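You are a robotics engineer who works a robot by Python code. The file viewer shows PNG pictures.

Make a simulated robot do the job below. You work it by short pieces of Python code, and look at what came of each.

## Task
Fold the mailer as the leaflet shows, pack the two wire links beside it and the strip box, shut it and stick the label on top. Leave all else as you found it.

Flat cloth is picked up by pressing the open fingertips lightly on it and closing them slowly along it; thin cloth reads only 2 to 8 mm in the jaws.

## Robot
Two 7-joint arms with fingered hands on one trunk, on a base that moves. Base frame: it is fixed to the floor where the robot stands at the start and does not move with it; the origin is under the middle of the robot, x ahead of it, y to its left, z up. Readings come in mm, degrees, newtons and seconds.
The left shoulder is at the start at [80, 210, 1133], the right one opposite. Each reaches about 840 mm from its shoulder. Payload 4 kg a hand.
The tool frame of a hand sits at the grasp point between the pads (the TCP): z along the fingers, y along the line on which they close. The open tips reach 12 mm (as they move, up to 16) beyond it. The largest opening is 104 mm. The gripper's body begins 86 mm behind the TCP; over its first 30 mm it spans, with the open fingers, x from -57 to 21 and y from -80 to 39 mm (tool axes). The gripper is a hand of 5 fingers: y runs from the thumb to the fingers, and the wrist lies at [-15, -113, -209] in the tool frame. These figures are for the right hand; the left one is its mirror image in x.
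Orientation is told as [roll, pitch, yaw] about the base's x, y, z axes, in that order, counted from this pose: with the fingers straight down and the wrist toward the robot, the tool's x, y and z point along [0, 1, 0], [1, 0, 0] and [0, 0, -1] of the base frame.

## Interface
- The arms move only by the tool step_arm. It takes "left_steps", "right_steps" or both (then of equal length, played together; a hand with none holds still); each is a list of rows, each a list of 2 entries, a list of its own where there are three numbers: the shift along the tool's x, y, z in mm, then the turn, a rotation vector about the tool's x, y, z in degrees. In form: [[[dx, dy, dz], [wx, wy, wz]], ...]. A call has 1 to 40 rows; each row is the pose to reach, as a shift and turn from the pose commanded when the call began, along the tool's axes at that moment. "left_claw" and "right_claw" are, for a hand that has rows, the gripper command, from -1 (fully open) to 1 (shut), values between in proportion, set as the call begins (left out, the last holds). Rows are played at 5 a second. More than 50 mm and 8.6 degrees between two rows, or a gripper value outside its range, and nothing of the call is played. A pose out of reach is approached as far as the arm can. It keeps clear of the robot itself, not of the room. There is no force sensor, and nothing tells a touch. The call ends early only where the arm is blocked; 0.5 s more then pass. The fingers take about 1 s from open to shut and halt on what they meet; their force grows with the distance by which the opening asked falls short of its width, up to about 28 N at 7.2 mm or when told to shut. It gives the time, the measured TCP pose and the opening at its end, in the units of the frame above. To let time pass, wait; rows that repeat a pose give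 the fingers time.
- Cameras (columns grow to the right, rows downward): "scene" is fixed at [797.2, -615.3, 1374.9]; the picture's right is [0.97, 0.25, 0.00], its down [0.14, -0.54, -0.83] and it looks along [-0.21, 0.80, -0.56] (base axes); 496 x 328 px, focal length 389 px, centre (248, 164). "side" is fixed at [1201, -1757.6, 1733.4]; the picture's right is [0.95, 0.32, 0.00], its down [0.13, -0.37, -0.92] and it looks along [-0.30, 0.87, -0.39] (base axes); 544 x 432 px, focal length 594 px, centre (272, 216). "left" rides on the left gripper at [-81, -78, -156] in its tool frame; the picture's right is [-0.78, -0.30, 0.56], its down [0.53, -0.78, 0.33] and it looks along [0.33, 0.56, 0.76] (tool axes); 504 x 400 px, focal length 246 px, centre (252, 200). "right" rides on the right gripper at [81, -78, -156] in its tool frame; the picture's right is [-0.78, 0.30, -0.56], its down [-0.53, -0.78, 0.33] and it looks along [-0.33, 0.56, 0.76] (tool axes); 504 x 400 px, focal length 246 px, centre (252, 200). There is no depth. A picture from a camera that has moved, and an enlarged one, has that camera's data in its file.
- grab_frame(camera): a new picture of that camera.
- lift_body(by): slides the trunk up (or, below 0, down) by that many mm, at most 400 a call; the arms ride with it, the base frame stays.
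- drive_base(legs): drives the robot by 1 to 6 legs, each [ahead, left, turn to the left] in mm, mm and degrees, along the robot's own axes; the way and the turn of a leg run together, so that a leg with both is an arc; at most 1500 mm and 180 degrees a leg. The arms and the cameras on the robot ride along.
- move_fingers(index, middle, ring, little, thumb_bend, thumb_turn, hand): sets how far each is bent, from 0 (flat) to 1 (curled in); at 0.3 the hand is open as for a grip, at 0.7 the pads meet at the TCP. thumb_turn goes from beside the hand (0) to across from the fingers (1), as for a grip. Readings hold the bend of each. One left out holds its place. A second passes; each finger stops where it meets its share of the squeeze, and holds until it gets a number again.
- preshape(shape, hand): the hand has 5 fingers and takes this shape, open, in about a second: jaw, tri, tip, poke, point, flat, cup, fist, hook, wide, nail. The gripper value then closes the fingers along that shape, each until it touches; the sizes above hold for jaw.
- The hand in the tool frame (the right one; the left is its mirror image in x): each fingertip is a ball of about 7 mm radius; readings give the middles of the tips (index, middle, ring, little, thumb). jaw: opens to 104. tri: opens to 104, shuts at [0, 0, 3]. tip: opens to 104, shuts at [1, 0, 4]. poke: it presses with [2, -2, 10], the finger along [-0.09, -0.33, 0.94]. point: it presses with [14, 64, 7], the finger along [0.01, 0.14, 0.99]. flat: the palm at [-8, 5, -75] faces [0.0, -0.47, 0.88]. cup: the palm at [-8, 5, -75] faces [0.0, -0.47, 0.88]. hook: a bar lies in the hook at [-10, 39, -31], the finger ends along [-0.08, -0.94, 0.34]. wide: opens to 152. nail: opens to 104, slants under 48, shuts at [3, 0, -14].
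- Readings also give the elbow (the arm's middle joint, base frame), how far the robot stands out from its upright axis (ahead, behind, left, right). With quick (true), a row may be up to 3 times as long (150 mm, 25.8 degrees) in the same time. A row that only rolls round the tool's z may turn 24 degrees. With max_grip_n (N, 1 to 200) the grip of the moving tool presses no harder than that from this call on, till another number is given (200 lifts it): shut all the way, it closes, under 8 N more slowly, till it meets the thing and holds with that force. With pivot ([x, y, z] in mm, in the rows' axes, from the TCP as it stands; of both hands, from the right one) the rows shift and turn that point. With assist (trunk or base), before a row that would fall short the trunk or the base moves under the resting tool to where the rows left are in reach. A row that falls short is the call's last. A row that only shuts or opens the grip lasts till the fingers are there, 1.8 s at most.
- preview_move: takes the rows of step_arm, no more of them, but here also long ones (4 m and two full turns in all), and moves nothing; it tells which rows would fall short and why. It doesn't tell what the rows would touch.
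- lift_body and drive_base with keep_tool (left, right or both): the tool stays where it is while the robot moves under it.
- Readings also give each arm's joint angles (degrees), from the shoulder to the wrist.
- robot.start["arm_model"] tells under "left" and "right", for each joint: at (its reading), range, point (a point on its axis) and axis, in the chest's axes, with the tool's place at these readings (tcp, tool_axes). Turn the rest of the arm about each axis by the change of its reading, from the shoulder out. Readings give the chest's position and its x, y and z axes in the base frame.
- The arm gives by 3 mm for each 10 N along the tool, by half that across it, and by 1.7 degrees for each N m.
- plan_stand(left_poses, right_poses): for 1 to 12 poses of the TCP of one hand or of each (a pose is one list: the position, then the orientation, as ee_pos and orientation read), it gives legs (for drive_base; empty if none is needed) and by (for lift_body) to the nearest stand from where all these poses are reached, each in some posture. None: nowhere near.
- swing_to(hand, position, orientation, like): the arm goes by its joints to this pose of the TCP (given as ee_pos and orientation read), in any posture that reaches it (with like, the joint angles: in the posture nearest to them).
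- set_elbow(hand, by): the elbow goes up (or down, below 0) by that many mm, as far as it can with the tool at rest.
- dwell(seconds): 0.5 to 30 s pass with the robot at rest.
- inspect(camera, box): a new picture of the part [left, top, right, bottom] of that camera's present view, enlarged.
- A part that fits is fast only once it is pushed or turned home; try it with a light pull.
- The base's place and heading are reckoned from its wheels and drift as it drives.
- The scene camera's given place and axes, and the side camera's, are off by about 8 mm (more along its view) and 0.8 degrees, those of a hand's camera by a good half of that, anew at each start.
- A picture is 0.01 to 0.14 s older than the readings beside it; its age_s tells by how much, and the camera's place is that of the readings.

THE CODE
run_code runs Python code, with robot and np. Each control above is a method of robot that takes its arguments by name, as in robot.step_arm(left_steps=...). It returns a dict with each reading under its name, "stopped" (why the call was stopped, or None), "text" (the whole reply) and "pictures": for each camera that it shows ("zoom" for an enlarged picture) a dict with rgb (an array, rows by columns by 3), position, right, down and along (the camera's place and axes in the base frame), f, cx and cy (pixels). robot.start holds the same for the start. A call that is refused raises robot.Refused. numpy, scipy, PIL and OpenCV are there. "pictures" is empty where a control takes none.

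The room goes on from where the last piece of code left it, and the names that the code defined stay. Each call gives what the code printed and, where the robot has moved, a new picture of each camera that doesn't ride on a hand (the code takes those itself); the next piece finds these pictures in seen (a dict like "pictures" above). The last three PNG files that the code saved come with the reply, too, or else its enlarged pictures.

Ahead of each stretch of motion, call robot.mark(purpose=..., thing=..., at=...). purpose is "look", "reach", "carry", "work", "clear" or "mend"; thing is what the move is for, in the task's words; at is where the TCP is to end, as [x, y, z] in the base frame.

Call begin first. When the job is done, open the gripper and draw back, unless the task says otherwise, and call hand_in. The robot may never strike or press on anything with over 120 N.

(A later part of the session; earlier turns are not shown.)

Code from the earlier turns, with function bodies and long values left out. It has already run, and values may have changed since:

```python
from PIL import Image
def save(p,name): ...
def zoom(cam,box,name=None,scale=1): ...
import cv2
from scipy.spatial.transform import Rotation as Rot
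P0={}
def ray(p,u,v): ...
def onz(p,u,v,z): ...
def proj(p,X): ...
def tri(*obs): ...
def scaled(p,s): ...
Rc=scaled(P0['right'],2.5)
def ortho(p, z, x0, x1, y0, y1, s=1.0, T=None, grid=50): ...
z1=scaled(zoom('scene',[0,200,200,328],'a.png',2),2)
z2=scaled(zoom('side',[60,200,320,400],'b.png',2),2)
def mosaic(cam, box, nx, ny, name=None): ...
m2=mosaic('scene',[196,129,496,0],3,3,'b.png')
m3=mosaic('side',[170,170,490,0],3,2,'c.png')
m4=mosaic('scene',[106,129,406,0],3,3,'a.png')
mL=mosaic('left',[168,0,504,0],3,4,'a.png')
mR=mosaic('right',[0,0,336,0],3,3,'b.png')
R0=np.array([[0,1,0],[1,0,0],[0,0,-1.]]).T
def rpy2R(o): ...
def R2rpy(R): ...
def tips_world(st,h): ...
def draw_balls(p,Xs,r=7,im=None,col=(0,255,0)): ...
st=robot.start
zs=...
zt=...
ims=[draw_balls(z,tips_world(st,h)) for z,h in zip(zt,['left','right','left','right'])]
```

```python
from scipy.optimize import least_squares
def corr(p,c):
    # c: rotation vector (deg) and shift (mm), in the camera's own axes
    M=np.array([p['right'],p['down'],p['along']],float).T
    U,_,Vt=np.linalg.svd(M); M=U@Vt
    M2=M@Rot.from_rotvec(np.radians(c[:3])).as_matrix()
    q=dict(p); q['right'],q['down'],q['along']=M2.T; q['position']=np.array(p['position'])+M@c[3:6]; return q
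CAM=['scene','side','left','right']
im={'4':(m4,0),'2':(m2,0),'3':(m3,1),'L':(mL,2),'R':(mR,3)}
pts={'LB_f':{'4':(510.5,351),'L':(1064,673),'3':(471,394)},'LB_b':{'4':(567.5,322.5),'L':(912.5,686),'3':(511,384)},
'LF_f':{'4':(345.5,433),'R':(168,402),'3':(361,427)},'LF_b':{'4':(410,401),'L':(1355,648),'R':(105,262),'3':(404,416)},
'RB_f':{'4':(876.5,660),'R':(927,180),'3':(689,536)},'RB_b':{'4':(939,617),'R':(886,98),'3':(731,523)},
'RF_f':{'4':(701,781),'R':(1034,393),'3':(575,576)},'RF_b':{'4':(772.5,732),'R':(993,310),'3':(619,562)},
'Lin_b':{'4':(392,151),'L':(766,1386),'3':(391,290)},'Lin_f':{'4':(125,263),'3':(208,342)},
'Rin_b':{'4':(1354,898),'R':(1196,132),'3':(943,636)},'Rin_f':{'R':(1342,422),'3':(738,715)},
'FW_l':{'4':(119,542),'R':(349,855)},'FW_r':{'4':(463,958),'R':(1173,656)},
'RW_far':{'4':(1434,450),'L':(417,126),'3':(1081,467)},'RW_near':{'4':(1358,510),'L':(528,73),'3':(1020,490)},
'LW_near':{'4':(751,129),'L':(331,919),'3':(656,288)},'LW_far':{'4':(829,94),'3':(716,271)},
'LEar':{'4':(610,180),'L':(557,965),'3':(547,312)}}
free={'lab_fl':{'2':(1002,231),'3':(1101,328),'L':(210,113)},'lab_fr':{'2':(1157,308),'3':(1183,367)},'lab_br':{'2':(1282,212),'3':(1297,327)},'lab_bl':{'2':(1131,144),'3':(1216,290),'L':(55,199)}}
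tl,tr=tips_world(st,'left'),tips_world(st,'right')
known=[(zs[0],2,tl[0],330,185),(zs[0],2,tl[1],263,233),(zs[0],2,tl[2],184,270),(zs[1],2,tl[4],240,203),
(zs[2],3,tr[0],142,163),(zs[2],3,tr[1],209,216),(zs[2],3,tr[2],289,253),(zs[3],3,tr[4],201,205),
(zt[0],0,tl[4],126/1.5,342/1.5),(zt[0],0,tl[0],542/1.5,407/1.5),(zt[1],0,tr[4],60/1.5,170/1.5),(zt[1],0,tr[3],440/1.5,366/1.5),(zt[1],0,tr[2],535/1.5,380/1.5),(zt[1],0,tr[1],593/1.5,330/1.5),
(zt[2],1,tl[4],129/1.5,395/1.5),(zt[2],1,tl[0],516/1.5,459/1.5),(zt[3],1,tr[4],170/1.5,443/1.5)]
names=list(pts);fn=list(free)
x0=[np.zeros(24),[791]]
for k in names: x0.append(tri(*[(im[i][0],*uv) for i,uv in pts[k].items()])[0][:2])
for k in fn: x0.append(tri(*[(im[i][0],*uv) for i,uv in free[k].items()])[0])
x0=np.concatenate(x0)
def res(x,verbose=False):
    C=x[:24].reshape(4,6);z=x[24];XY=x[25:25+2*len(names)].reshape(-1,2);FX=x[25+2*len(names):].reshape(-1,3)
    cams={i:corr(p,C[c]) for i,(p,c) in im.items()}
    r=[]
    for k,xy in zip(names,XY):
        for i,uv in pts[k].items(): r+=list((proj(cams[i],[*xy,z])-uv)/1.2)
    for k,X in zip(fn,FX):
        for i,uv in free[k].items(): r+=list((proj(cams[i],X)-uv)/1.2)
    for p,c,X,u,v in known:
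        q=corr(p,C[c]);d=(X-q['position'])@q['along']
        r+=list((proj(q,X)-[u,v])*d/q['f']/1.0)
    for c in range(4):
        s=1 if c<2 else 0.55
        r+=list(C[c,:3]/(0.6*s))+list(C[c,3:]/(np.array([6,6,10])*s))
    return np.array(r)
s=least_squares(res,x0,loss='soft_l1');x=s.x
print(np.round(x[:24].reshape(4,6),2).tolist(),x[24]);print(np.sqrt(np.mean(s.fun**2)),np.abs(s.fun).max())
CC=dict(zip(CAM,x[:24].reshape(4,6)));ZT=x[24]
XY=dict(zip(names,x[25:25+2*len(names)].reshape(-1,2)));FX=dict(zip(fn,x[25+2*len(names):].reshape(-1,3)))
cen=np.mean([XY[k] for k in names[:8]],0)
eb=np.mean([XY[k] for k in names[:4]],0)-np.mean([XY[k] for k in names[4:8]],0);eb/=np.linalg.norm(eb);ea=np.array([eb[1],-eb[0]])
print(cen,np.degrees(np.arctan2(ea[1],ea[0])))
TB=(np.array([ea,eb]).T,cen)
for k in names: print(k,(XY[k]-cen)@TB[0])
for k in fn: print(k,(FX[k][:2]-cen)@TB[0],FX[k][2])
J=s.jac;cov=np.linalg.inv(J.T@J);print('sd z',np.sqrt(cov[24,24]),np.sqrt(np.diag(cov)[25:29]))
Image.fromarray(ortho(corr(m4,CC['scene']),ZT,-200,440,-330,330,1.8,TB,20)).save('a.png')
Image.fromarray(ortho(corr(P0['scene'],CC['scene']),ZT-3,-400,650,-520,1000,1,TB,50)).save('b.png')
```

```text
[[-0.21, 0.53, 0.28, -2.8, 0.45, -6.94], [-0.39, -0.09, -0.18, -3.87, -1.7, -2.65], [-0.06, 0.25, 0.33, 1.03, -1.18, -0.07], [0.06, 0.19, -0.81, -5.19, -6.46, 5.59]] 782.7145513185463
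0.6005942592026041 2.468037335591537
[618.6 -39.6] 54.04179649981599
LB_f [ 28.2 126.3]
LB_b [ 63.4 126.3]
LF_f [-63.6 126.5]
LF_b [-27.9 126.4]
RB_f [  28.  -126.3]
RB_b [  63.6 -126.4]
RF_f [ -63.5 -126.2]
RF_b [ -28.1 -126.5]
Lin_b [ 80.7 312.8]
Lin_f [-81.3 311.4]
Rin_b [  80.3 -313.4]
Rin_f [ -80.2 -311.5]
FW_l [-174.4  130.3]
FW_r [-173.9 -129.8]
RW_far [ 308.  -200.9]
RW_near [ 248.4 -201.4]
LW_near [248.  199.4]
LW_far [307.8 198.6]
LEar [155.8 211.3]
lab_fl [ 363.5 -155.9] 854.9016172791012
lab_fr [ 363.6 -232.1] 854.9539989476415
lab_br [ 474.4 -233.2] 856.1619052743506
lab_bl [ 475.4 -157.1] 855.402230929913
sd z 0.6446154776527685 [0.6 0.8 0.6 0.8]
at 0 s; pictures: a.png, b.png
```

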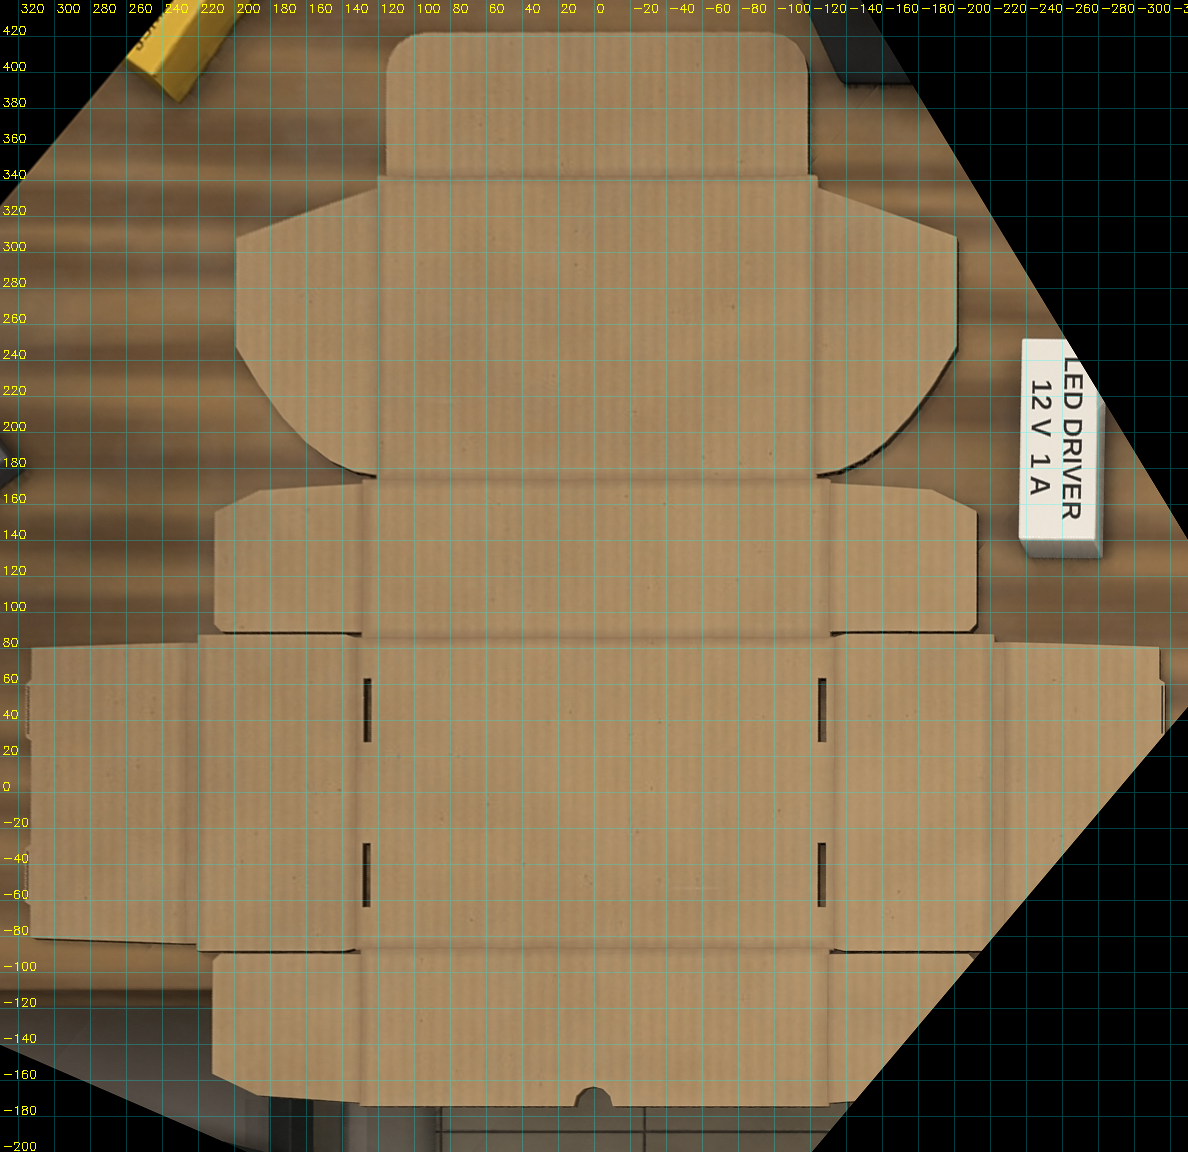

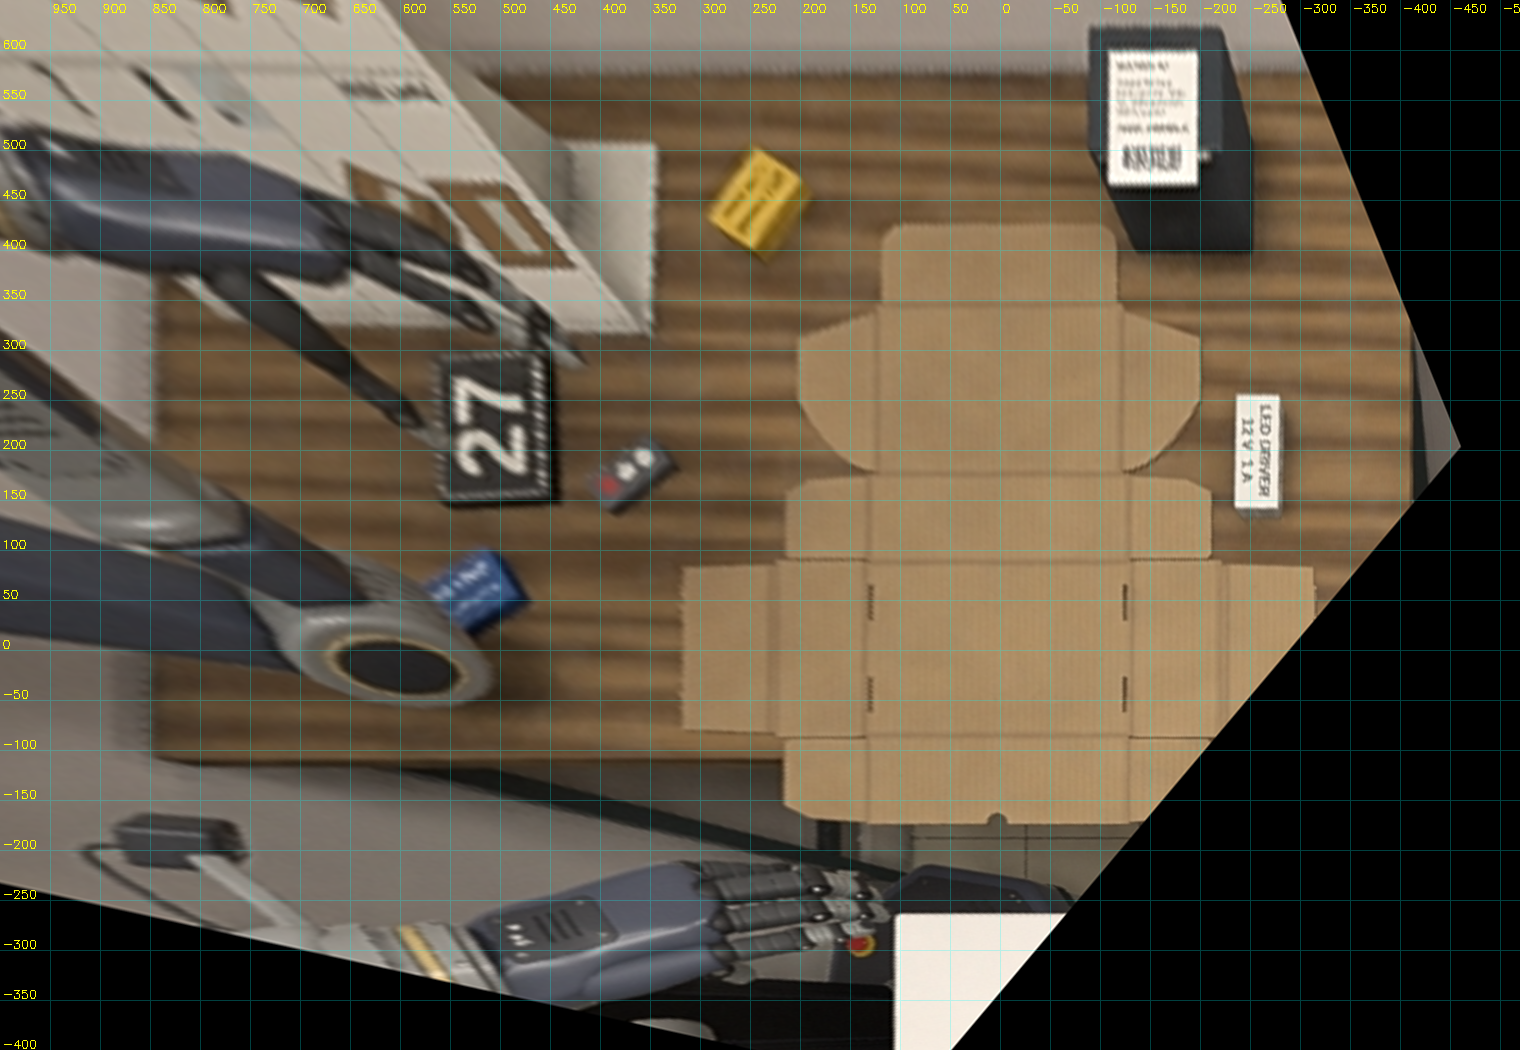

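```python
def cz(cam,box,name=None,scale=1):
    z=corr(zoom(cam,box,name,scale),CC[cam]); return scaled(z,scale)
def toB(X):
    X=np.array(X,float); Y=X.copy(); Y[...,:2]=(X[...,:2]-TB[1])@TB[0]; return Y
def toW(Y):
    Y=np.array(Y,float); X=Y.copy(); X[...,:2]=Y[...,:2]@TB[0].T+TB[1]; return X
Z1=corr(z1,CC['scene']);Z2=corr(z2,CC['side'])
X,e=tri((Z1,466,360),(Z2,622,213));print(X,toB(X),e, toB(onz(Z2,856,389,X[2])),toB(onz(Z2,5,386,X[2])))
print('robot',toB([4,-2,0]))
Z5=cz('scene',[60,240,180,328],'a.png',2)
Z6=cz('right',[0,280,150,400],'b.png',1)
for zz in (200,250,300):
    print(zz,[onz(Z1,u,v,zz)[:2] for u,v in [(500,312),(600,330),(625,342),(716,570),(700,650),(574,360),(640,522),(635,542),(235,338),(355,345)]])
RC=corr(Rc,CC['right'])
for zz in (200,250,300): print(zz,[onz(RC,u,v,zz)[:2] for u,v in [(0,790),(50,812),(80,990)]])
Image.fromarray(ortho(corr(P0['scene'],CC['scene']),250,-400,700,-500,700,0.8,None,50)).save('c.png')
```

```text
[ 497.7 -314.3  949. ] [-293.3  -63.4  949. ] [0.1, 0.1] [-295.2 -363.5  949. ] [-730.   -57.9  949. ]
robot [-330.4  519.6    0. ]
200 [array([-23. , 272.3]), array([ 63.9, 274.5]), array([ 89.1, 268.2]), array([251.2,  97.1]), array([268.6,  38. ]), array([ 59.4, 242.2]), array([180.7, 120.1]), array([185.3, 104.1]), array([-210.9,  198.3]), array([-114.9,  214.7])]
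250 [array([ 11.8, 234.3]), array([ 95. , 236.5]), array([119.1, 230.4]), array([274.3,  66.6]), array([291.,  10.]), array([ 90.7, 205.6]), array([206.8,  88.6]), array([211.2,  73.3]), array([-168.2,  163.5]), array([-76.3, 179.2])]
300 [array([ 46.5, 196.4]), array([126. , 198.5]), array([149.1, 192.6]), array([297.4,  36.1]), array([313.3, -18. ]), array([121.9, 168.9]), array([232.9,  57.1]), array([237.1,  42.5]), array([-125.4,  128.7]), array([-37.6, 143.7])]
200 [array([253., -48.]), array([249.8, -93.5]), array([ 136., -206.])]
250 [array([257.2, -54.5]), array([254.1, -97.3]), array([ 147. , -203.2])]
300 [array([261.3, -61. ]), array([ 258.4, -101.1]), array([ 158. , -200.5])]
at 0 s; pictures: a.png, b.png, c.png
```

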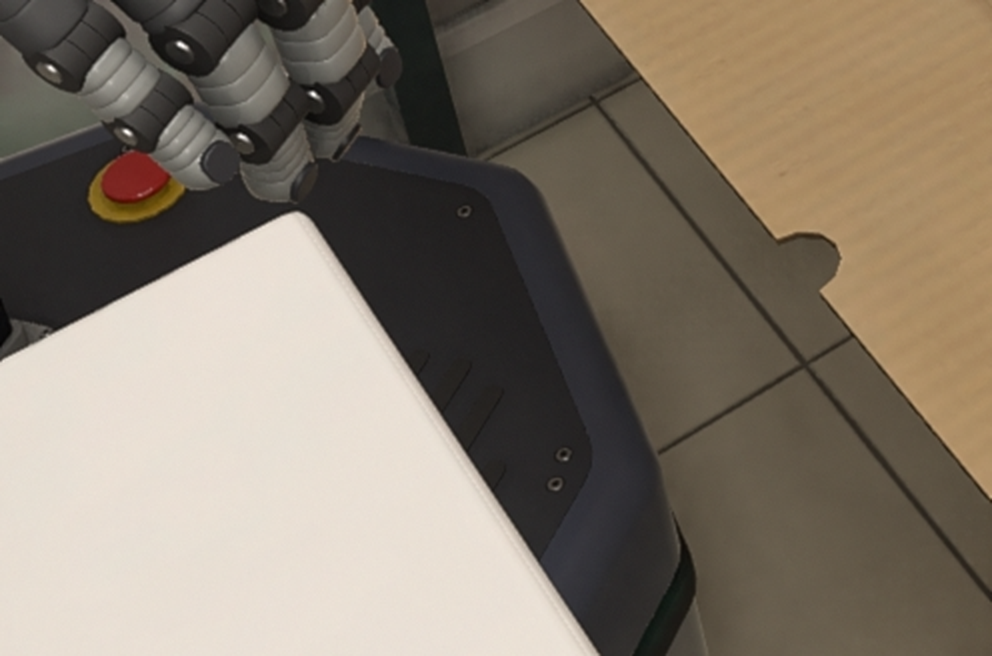

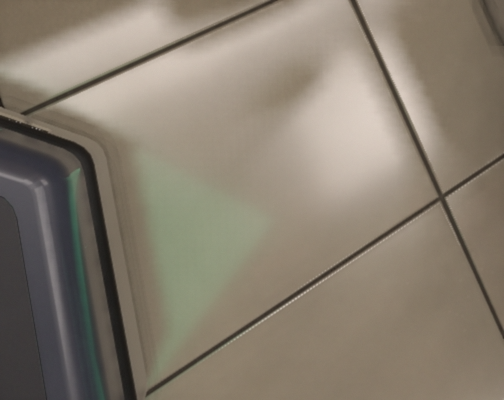

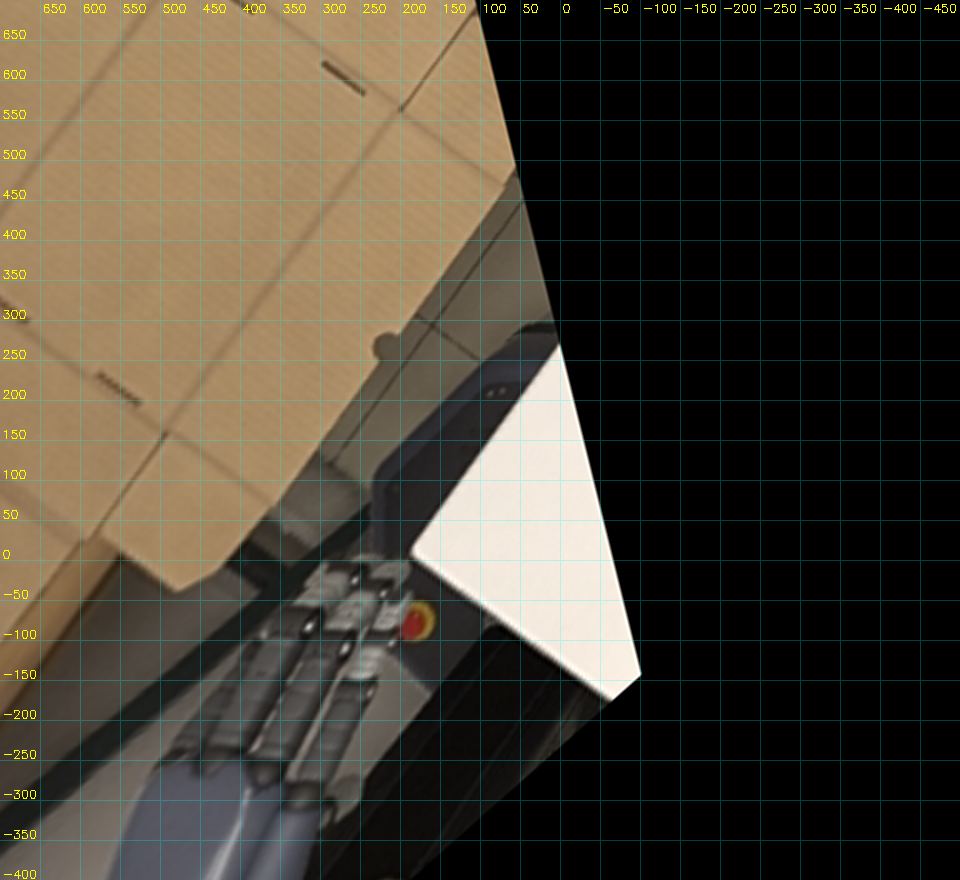

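```python
robot.mark(purpose='reach',thing='mailer',at=[395,-245,1132])
st=robot.lift_body(by=230); print(st['text'])
m5=mosaic('scene',[40,5,340,0],3,3,'a.png')
m6=mosaic('side',[170,115,340,0],2,2,'b.png')
```

```text
clock: 3.4
left_ee_pos: [462.5, 213.0, 1147.1]
left_orientation: [0.0, 0.2, -0.1]
left_finger_gap: 103.7
left_shape: jaw
left_bend: [0.3, 0.3, 0.3, 0.3, 0.3, 0.97]
left_fingertips: [[-6.3, 57.7, 2.7], [11.0, 58.8, 4.0], [27.8, 59.8, 0.1], [42.9, 57.4, -19.2], [0.0, -58.7, 2.8]]
left_joint angles: [2.8, 29.6, 1.4, 119.5, 2.0, -112.2, -2.9]
left_elbow: [212.0, 217.2, 1091.9]
right_ee_pos: [396.5, -244.5, 1130.6]
right_orientation: [0.0, 0.2, -0.1]
right_finger_gap: 104.0
right_shape: jaw
right_bend: [0.3, 0.3, 0.3, 0.3, 0.3, 0.97]
right_fingertips: [[5.3, 57.8, 3.2], [-11.4, 59.3, 4.3], [-27.5, 59.1, 0.4], [-43.7, 56.9, -19.1], [0.0, -58.9, 1.4]]
right_joint angles: [12.7, 18.5, 1.2, 132.0, 8.7, -114.1, -7.8]
right_elbow: [153.4, -227.3, 1070.3]
trunk travel left (down, up): [-738.0, 102.0]
robot x, y, heading: [4.0, -2.0, 0.0]
stands out: [539.0, 270.0, 278.0, 307.0]
chest position: [3.6, -0.6, 1360.9]
chest axes: [[1.0, 0.0, -0.0025], [0.0, 1.0, 0.0001], [0.0025, -0.0001, 1.0]]
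at 3 s; pictures: scene, side, a.png, b.png
```

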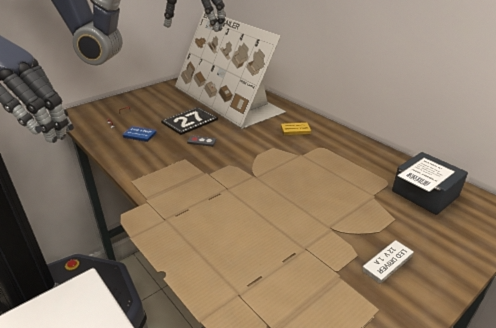

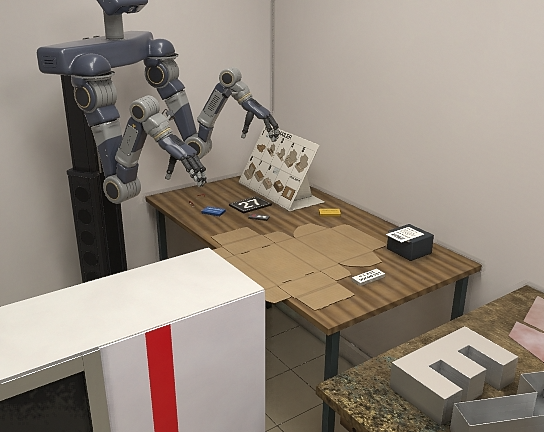

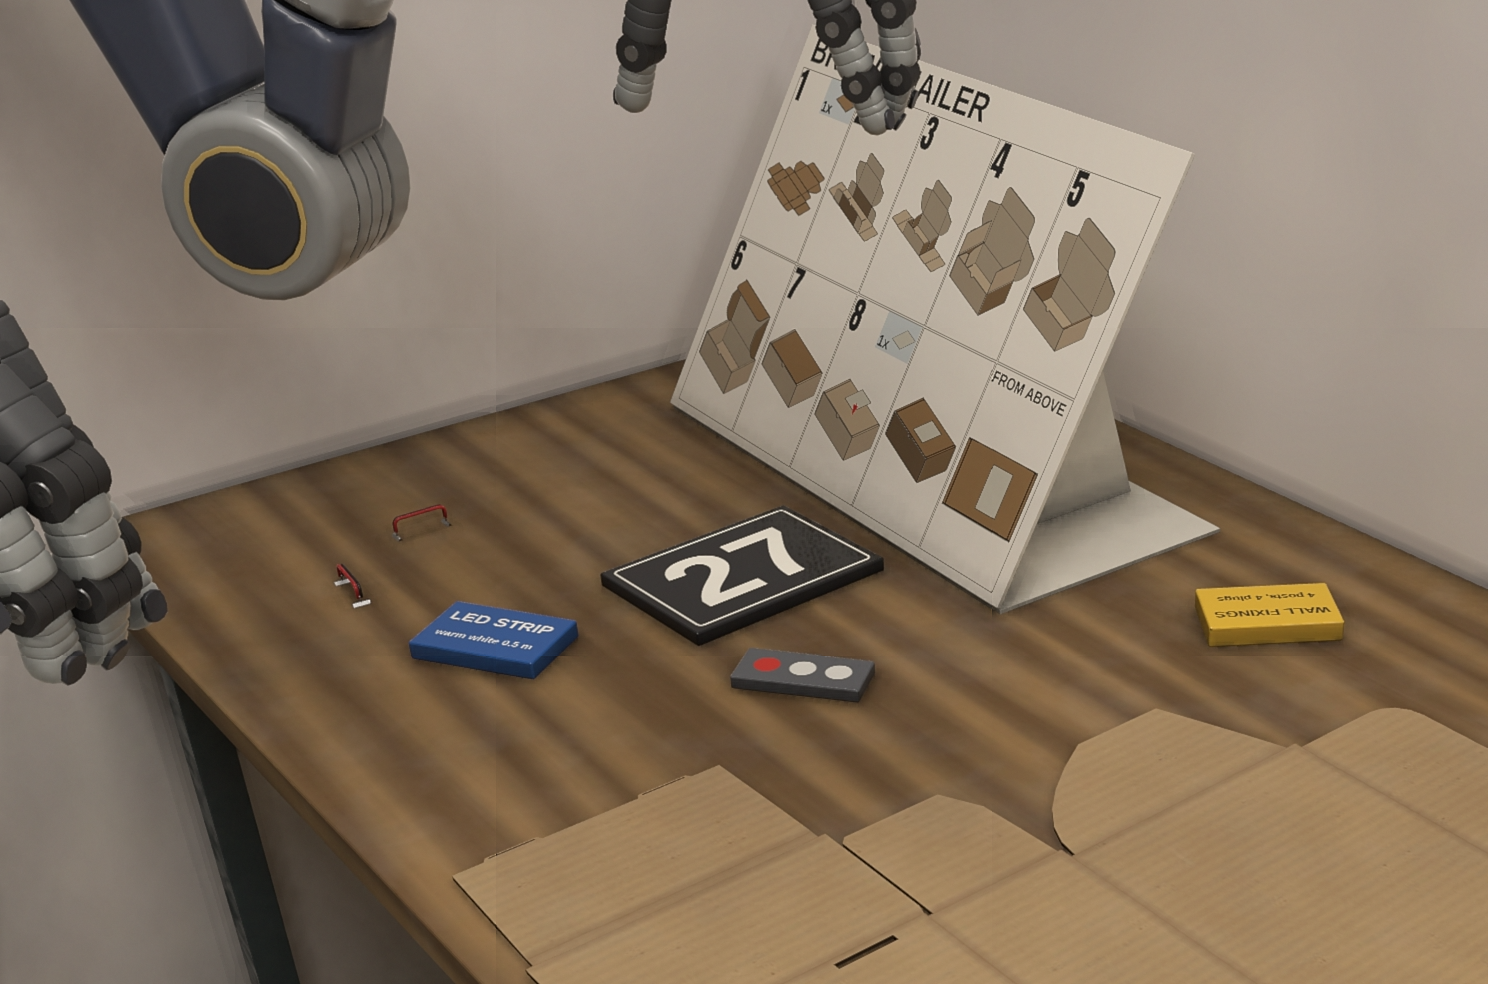

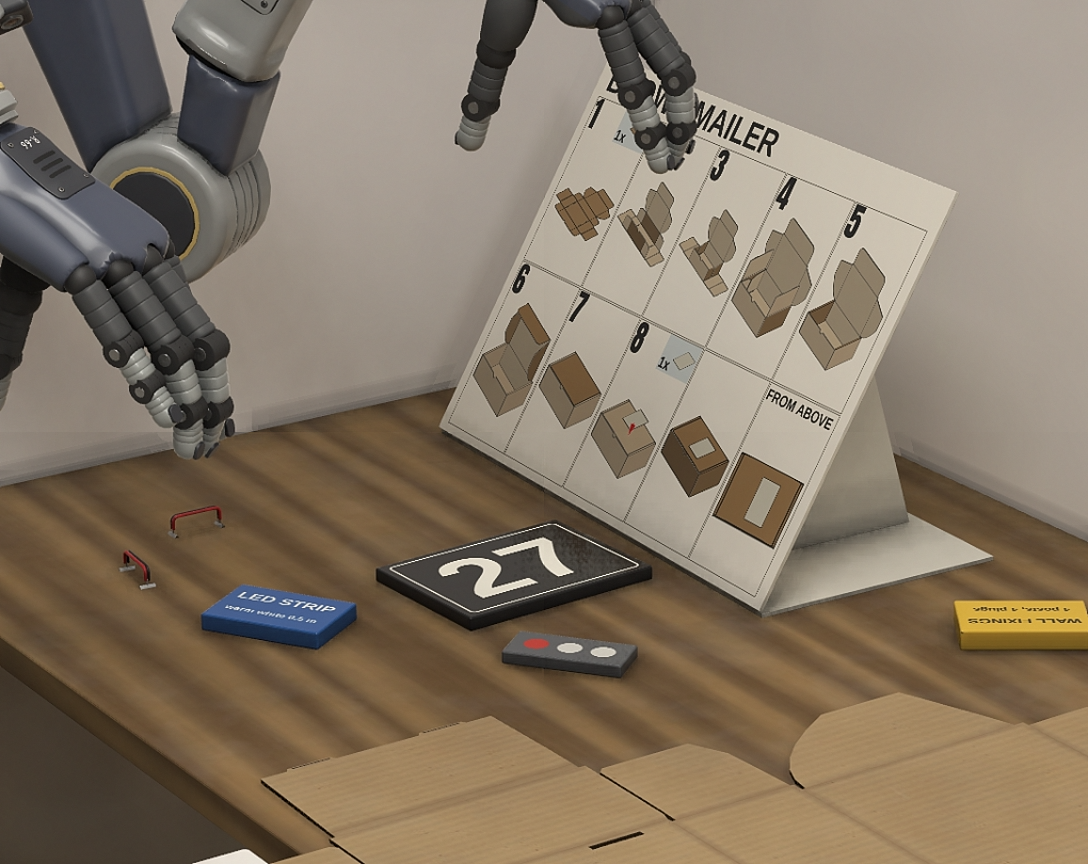

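```python
M5=corr(m5,CC['scene']);M6=corr(m6,CC['side'])
cs=[tri((M5,671,403),(M6,440,430)),tri((M5,1000,608),(M6,763,612)),tri((M5,1192,153),(M6,956,191))]
for X,e in cs: print(toB(X),e)
BL,BR,TR=[c[0] for c in cs]
w=np.linalg.norm(BR-BL);h=np.linalg.norm(TR-BR);print(w,h)
s_=3.4
U,V=np.meshgrid(np.arange(0,w,1/s_),np.arange(h,0,-1/s_))
Xs=BL+U[...,None]*(BR-BL)/w+V[...,None]*(TR-BR)/h
mm=corr(mosaic('scene',[170,20,290,0],2,3),CC['scene'])
uv=proj(mm,Xs).astype(np.float32)
Image.fromarray(cv2.remap(mm['rgb'],uv[...,0],uv[...,1],cv2.INTER_CUBIC)).save('a.png')
G1=cz('scene',[100,98,165,141],'b.png',2);G2=cz('side',[180,186,230,226],'c.png',2)
```

```text
[336.  781.9 776. ] [0.5, 0.5]
[316.6 352.7 781.6] [0.1, 0.1]
[ 457.4  340.7 1045. ] [0.3, 0.3]
429.6899600959823 298.9196382787988
at 3 s; pictures: a.png, b.png, c.png
```

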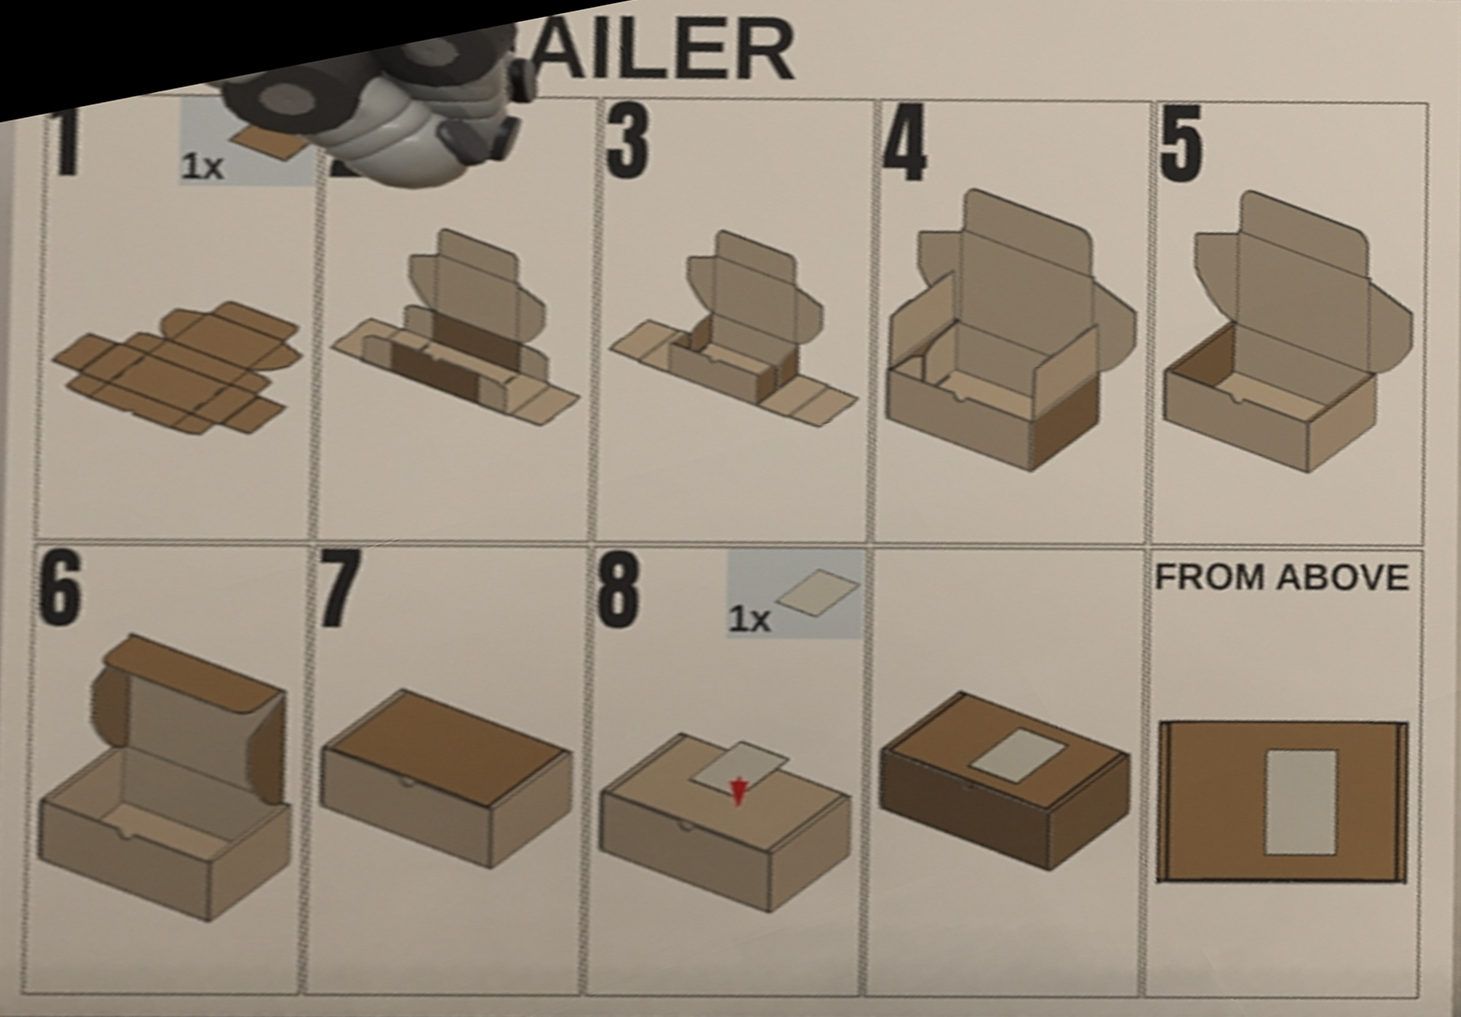

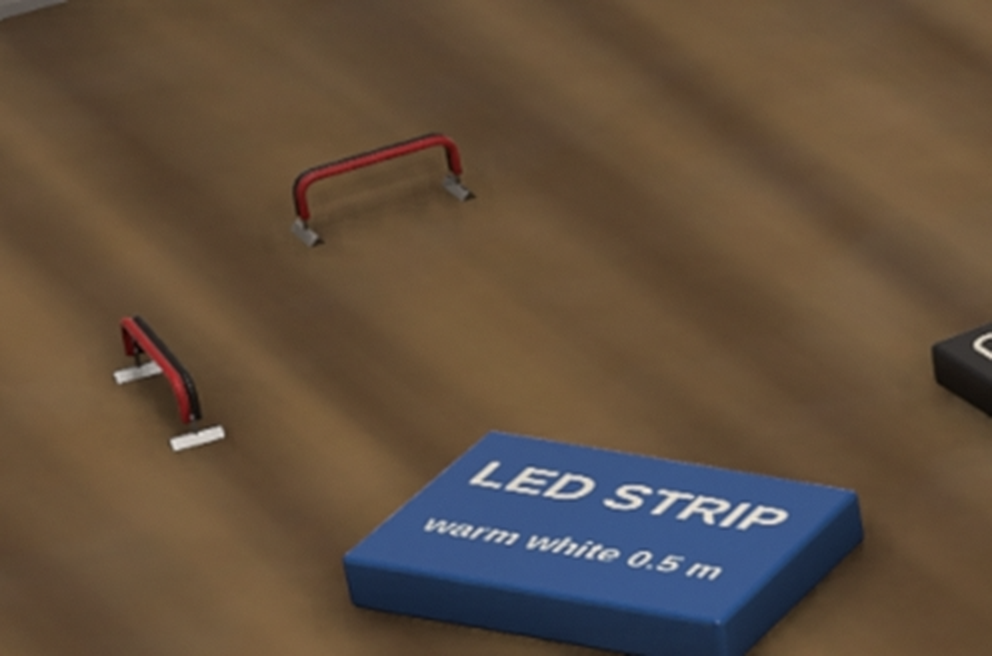

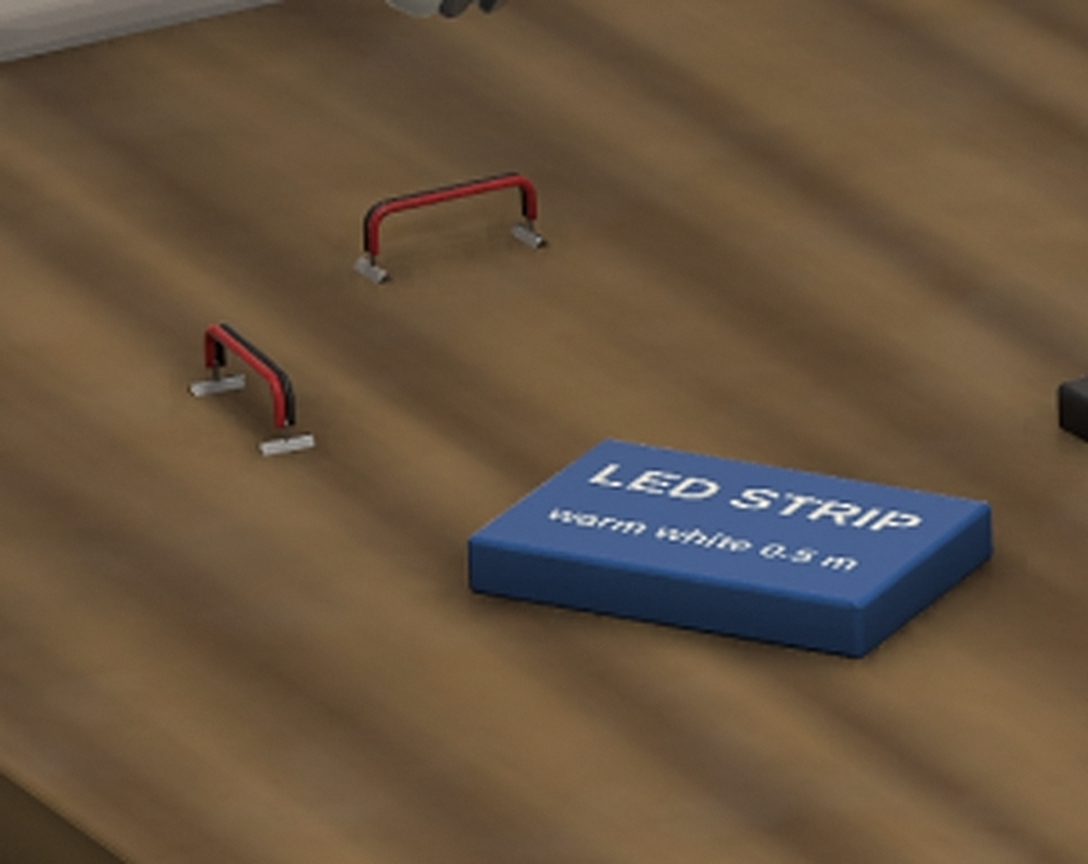

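```python
for n,(u1,v1),(u2,v2) in [('A foot1',(138,373),(217,385)),('A foot2',(197,438),(287,445)),('B foot1',(307,233),(371,269)),('B foot2',(458,187),(529,236))]:
    print(n,toB(onz(G1,u1,v1,781.5)),toB(onz(G2,u2,v2,781.5)),toB(tri((G1,u1,v1),(G2,u2,v2))[0]))
for n,(u1,v1),(u2,v2) in [('s1',(345,557),(469,540)),('s2',(492,432),(608,439)),('s3',(857,491),(990,503)),('s4',(724,623),(860,606))]:
    print(n,toB(onz(G1,u1,v1,794)),toB(onz(G2,u2,v2,794)),toB(tri((G1,u1,v1),(G2,u2,v2))[0]))
print('strip bottom',toB(onz(G2,471,590,780)),toB(onz(G2,861,658,780)),toB(onz(G1,353,605,780)))
Image.fromarray(ortho(M5,782,-150,450,250,900,1.6,TB,50)).save('a.png')
AM=robot.start['arm_model']
def fk(h,q,full=False):
    m=AM[h];R=np.eye(3);t=np.zeros(3);pts=[];axs=[]
    for i in range(7):
        p=np.array(m['point'][i]);ax=np.array(m['axis'][i]);ax=ax/np.linalg.norm(ax)
        pts.append(R@p+t);axs.append(R@ax)
        Ri=Rot.from_rotvec(ax*np.radians(q[i]-m['at'][i])).as_matrix()
        t=R@(p-Ri@p)+t;R=R@Ri
    P=R@np.array(m['tcp'])+t;A=R@np.array(m['tool_axes']).T
    return (P,A,np.array(pts),np.array(axs)) if full else (P,A)
for h in('left','right'):
    P,A,pp,_=fk(h,st[h+'_joint angles'],True);print(P+st['chest position'],st[h+'_ee_pos'],R2rpy(A),pp[3]+st['chest position'])
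    print(np.linalg.norm(pp[3]-pp[1]),np.linalg.norm(pp[5]-pp[3]))
    for e in (2,10,20,30):
        q=list(st[h+'_joint angles']);q[3]=e;pp=fk(h,q,True)[2];print(e,np.linalg.norm(pp[5]-pp[1]))
```

```text
A foot1 [ 10.7 655.1 781.5] [ 11.2 656.  781.5] [ 10.2 653.8 782.3]
A foot2 [  8.1 620.  781.5] [  7.8 620.1 781.5] [  8.6 621.6 780.8]
B foot1 [ 66.6 693.2 781.5] [ 66.3 694.3 781.5] [ 67.6 696.4 780.2]
B foot2 [102.4 692.7 781.5] [101.6 692.3 781.5] [103.8 696.3 779.7]
s1 [  1.8 532.2 794. ] [ -0.1 530.6 794. ] [  4.4 539.2 790. ]
s2 [ 47.3 560.6 794. ] [ 46.5 560.  794. ] [ 48.4 563.5 792.4]
s3 [ 92.  490.9 794. ] [ 90.9 490.1 794. ] [ 94.  495.3 791.4]
s4 [ 46.5 461.2 794. ] [ 44.8 460.4 794. ] [ 49.1 467.6 790.3]
strip bottom [  3.9 538.3 780. ] [ 48.5 467.4 780. ] [  3.5 537.8 780. ]
[ 462.   213.3 1149.5] [462.5, 213.0, 1147.1] [ 0.  -0.1 -0. ] [ 212.5  215.3 1090.7]
300.592233982534 300.6409968622
2 599.1096722187207
10 594.12843906018
20 583.835648187855
30 569.0995155645714
[ 395.7 -245.  1132.7] [396.5, -244.5, 1130.6] [-0.  -0.1 -0. ] [ 156.4 -226.8 1070.5]
300.6540850485845 300.66534566867523
2 599.1953676704261
10 594.2132538479945
20 583.9187817204981
30 569.18033509325
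at 3 s; pictures: a.png
```

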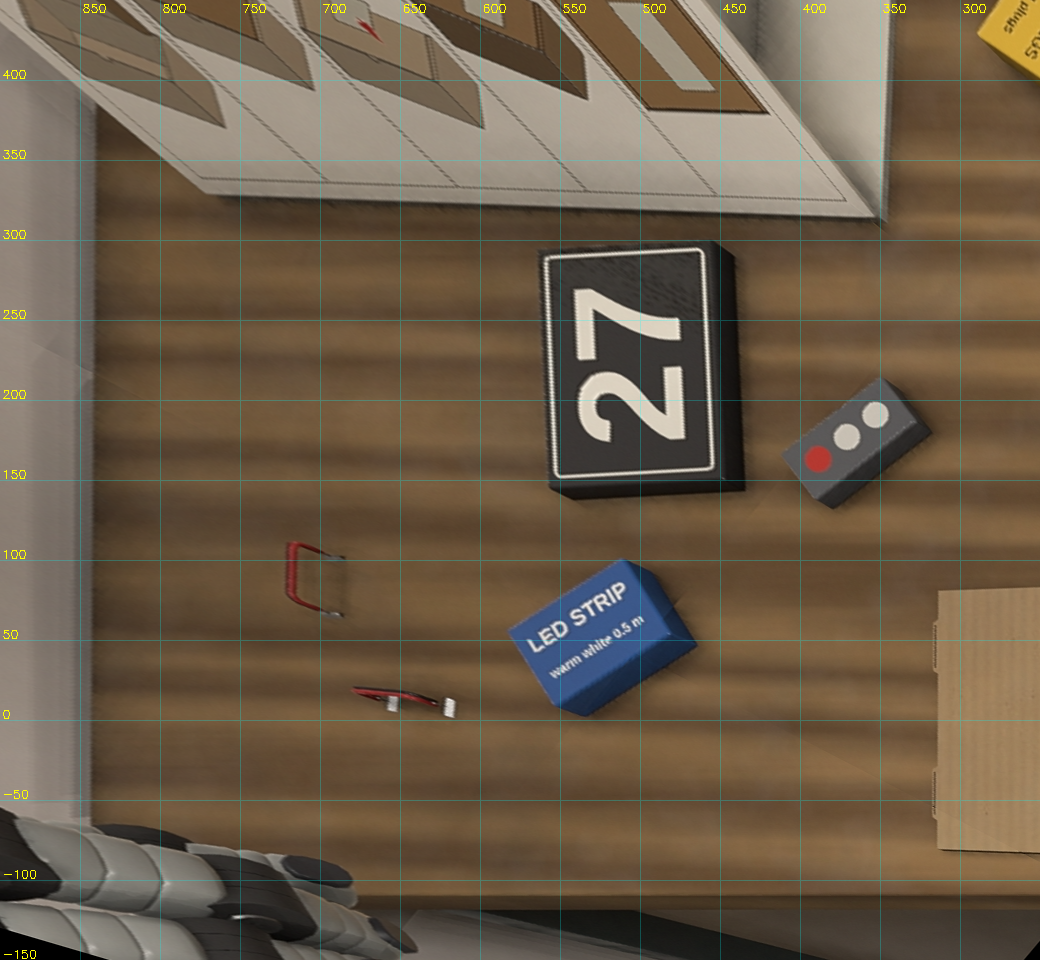

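```python
TH0=np.degrees(np.arctan2(ea[1],ea[0]))
def leg_to(a0,b0,th,st):
    x,y,h=st['robot x, y, heading'];W=toW([a0,b0,0]);dth=np.radians(TH0+th-h)
    d=Rot.from_euler('z',-h,degrees=True).apply([W[0]-x,W[1]-y,0])[:2]
    if abs(dth)>1e-4:
        V=np.array([[np.sin(dth),-(1-np.cos(dth))],[1-np.cos(dth),np.sin(dth)]])/dth; d=np.linalg.solve(V,d)
    return [float(d[0]),float(d[1]),float(np.degrees(dth))],W
leg,W=leg_to(-380,258,-20,st);print(leg,W)
robot.mark(purpose='reach',thing='mailer',at=[float(W[0]+465),float(W[1]+19),1131])
st=robot.drive_base(legs=[leg]);print(st['text'])
```

```text
[119.66738306454657, -242.25893938360795, 34.041796499815995] [ 186.6 -195.7    0. ]
clock: 6.0
left_ee_pos: [443.6, 241.6, 1148.6]
left_orientation: [0.0, 0.1, 34.4]
left_finger_gap: 103.7
left_shape: jaw
left_bend: [0.3, 0.3, 0.3, 0.3, 0.3, 0.97]
left_fingertips: [[-6.3, 57.7, 2.7], [11.0, 58.8, 4.0], [27.8, 59.8, 0.1], [42.9, 57.4, -19.2], [0.0, -58.7, 2.8]]
left_joint angles: [2.8, 29.7, 1.4, 119.6, 2.0, -112.3, -2.9]
left_elbow: [230.6, 104.2, 1092.8]
right_ee_pos: [645.8, -173.5, 1130.6]
right_orientation: [0.0, 0.1, 34.3]
right_finger_gap: 104.0
right_shape: jaw
right_bend: [0.3, 0.3, 0.3, 0.3, 0.3, 0.97]
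right_fingertips: [[5.3, 57.8, 3.2], [-11.4, 59.3, 4.3], [-27.5, 59.1, 0.4], [-43.7, 56.9, -19.1], [0.0, -58.9, 1.4]]
right_joint angles: [12.7, 18.6, 1.2, 132.0, 8.8, -114.3, -7.8]
right_elbow: [435.3, -294.2, 1069.5]
trunk travel left (down, up): [-736.0, 104.0]
robot x, y, heading: [182.0, -197.9, 34.4]
stands out: [539.0, 270.0, 277.0, 307.0]
chest position: [183.4, -193.5, 1361.9]
chest axes: [[0.8259, 0.5638, -0.0024], [-0.5638, 0.8259, 0.0004], [0.0022, 0.0011, 1.0]]
at 6 s; pictures: scene, side
```

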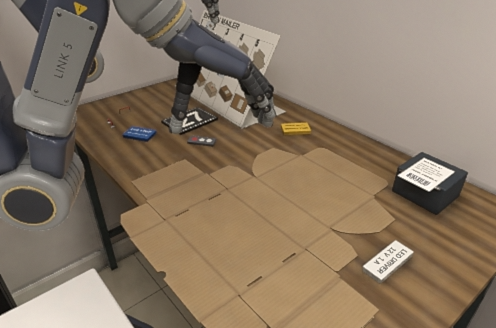

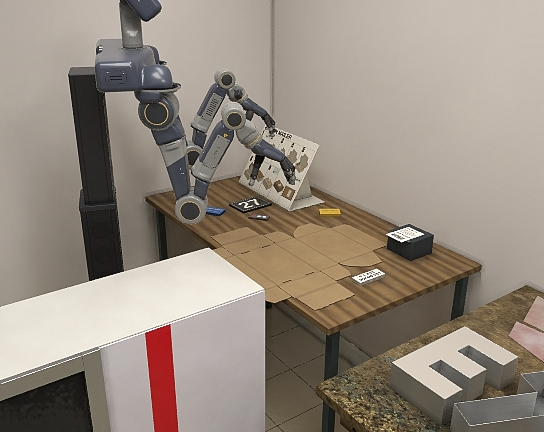

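```python
def mir(P): return [(a,-b) for a,b in P]
ear_b=[(89,130),(89,207),(93,212),(156,212),(168,186),(171.5,130)]
wing=[(176,122),(178,136),(186,154),(197,166),(215,181),(248,200),(308,200),(336,122)]
outer=[(-86,133.5),(-88,141),(-88,221),(88,221),(88,141),(86,133.5)]
strip=[(-84,221),(-84,228),(84,228),(84,221)]
inner=[(-84,228),(-80.6,312.3),(-62,312.3),(-60,315.5),(-31,315.5),(-29,312.3),(29,312.3),(31,315.5),(60,315.5),(62,312.3),(80.6,312.3),(84,228)]
# name: parent, hinge point, axis (positive angle folds up/in), outline
PAN={'base':(None,None,None,[(-86.5,-133.5),(-86.5,133.5),(86.5,133.5),(86.5,-133.5)]),
'F':('base',(-86.5,0),(0,1),[(-86.5,-130),(-174.2,-130),(-174.2,-10),(-164,-4),(-164,4),(-174.2,10),(-174.2,130),(-86.5,130)]),
'B':('base',(86.5,0),(0,-1),[(86.5,-130),(174.3,-130),(174.3,130),(86.5,130)]),
'lid':('B',(174.3,0),(0,-1),[(174.3,-122),(342,-122),(342,122),(174.3,122)]),
'tuck':('lid',(342,0),(0,-1),[(342,-117),(400,-117),(415,-111),(422,-96),(422,96),(415,111),(400,117),(342,117)]),
'wL':('lid',(0,122),(1,0),wing),'wR':('lid',(0,-122),(-1,0),mir(wing)),
'eBL':('B',(0,130),(1,0),ear_b),'eBR':('B',(0,-130),(-1,0),mir(ear_b)),
'eFL':('F',(0,130),(1,0),[(-a,b) for a,b in ear_b]),'eFR':('F',(0,-130),(-1,0),[(-a,-b) for a,b in ear_b]),
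'oL':('base',(0,133.5),(1,0),outer),'sL':('oL',(0,221),(1,0),strip),'iL':('sL',(0,228),(1,0),inner),
'oR':('base',(0,-133.5),(-1,0),mir(outer)),'sR':('oR',(0,-221),(-1,0),mir(strip)),'iR':('sR',(0,-228),(-1,0),mir(inner))}
SLOTS=[[(s*28,t*124.2),(s*63.5,t*124.2),(s*63.5,t*128.6),(s*28,t*128.6)] for s in(1,-1) for t in (1,-1)]
ZM=ZT-1.4
def panelT(S):
    T={}
    R=Rot.from_euler('xyz',[S.get('roll',0),-S.get('tilt',0),S.get('yaw',0)],degrees=True).as_matrix()
    T['base']=(R,np.array([S.get('a',0),S.get('b',0),ZM+S.get('dz',0)]))
    for k,(par,p,ax,_) in PAN.items():
        if par is None: continue
        Rp,tp=T[par];p=np.array([*p,0.]);Ri=Rot.from_rotvec(np.array([*ax,0.])*np.radians(S.get(k,0))).as_matrix()
        T[k]=(Rp@Ri,Rp@(p-Ri@p)+tp)
    return T
def ppt(S,k,a,b,n=1.4,T=None):
    R,t=(T or panelT(S))[k]; return R@np.array([a,b,n])+t
# frames: TB = table frame in the fixed cameras' frame; TR = table frame in the robot's (drifted) frame
TRb=[TB[0].copy(),TB[1].copy(),0.0]
def B2R(Y):
    Y=np.array(Y,float);X=Y.copy();X[...,:2]=Y[...,:2]@TRb[0].T+TRb[1];X[...,2]+=TRb[2];return X
def R2B(X):
    X=np.array(X,float);Y=X.copy();Y[...,:2]=(X[...,:2]-TRb[1])@TRb[0];Y[...,2]-=TRb[2];return Y
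def M3(T2):
    M=np.eye(3);M[:2,:2]=T2;return M
def camB(p,cam):
    q=corr(p,CC[cam])
    if cam in('left','right'): M=M3(TRb[0]);q['position']=R2B(q['position'])
    else: M=M3(TB[0]);q['position']=toB(q['position'])
    for k in('right','down','along'): q[k]=M.T@q[k]
    return q
def shot(cam,box=None,nx=1,ny=1,s=1):
    if box is None: p=robot.grab_frame(camera=cam)['pictures'][cam]
    elif nx*ny>1: p=mosaic(cam,box,nx,ny)
    else: p=zoom(cam,box)
    q=camB(p,cam);q['raw']=p;q['cam']=cam
    if s!=1:
        q=scaled(q,s);q['rgb']=np.array(Image.fromarray(p['rgb']).resize((int(p['rgb'].shape[1]*s),int(p['rgb'].shape[0]*s)),Image.LANCZOS))
    return q
def overlay(p,S,name=None,only=None,col=(0,255,0),n=1.4,im=None):
    im=p['rgb'].copy() if im is None else im;T=panelT(S)
    L=[(k,v[3]) for k,v in PAN.items() if only is None or k in only]+([('base',s) for s in SLOTS] if only is None or 'base' in only else [])
    for k,P in L:
        X=np.array([ppt(S,k,a,b,n,T) for a,b in P])
        if ((X-p['position'])@p['along']).min()<20: continue
        cv2.polylines(im,[np.int32((proj(p,X)-0.5)*16)],True,col,1,cv2.LINE_AA,4)
    if name: Image.fromarray(im).save(name)
    return im
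S={}
pL=shot('left',s=2.5);pR=shot('right',s=2.5)
overlay(pL,S,'a.png');overlay(pR,S,'b.png');_=overlay(shot('scene',s=2.5),S,'c.png')
```

```text
at 6 s; pictures: a.png, b.png, c.png
```

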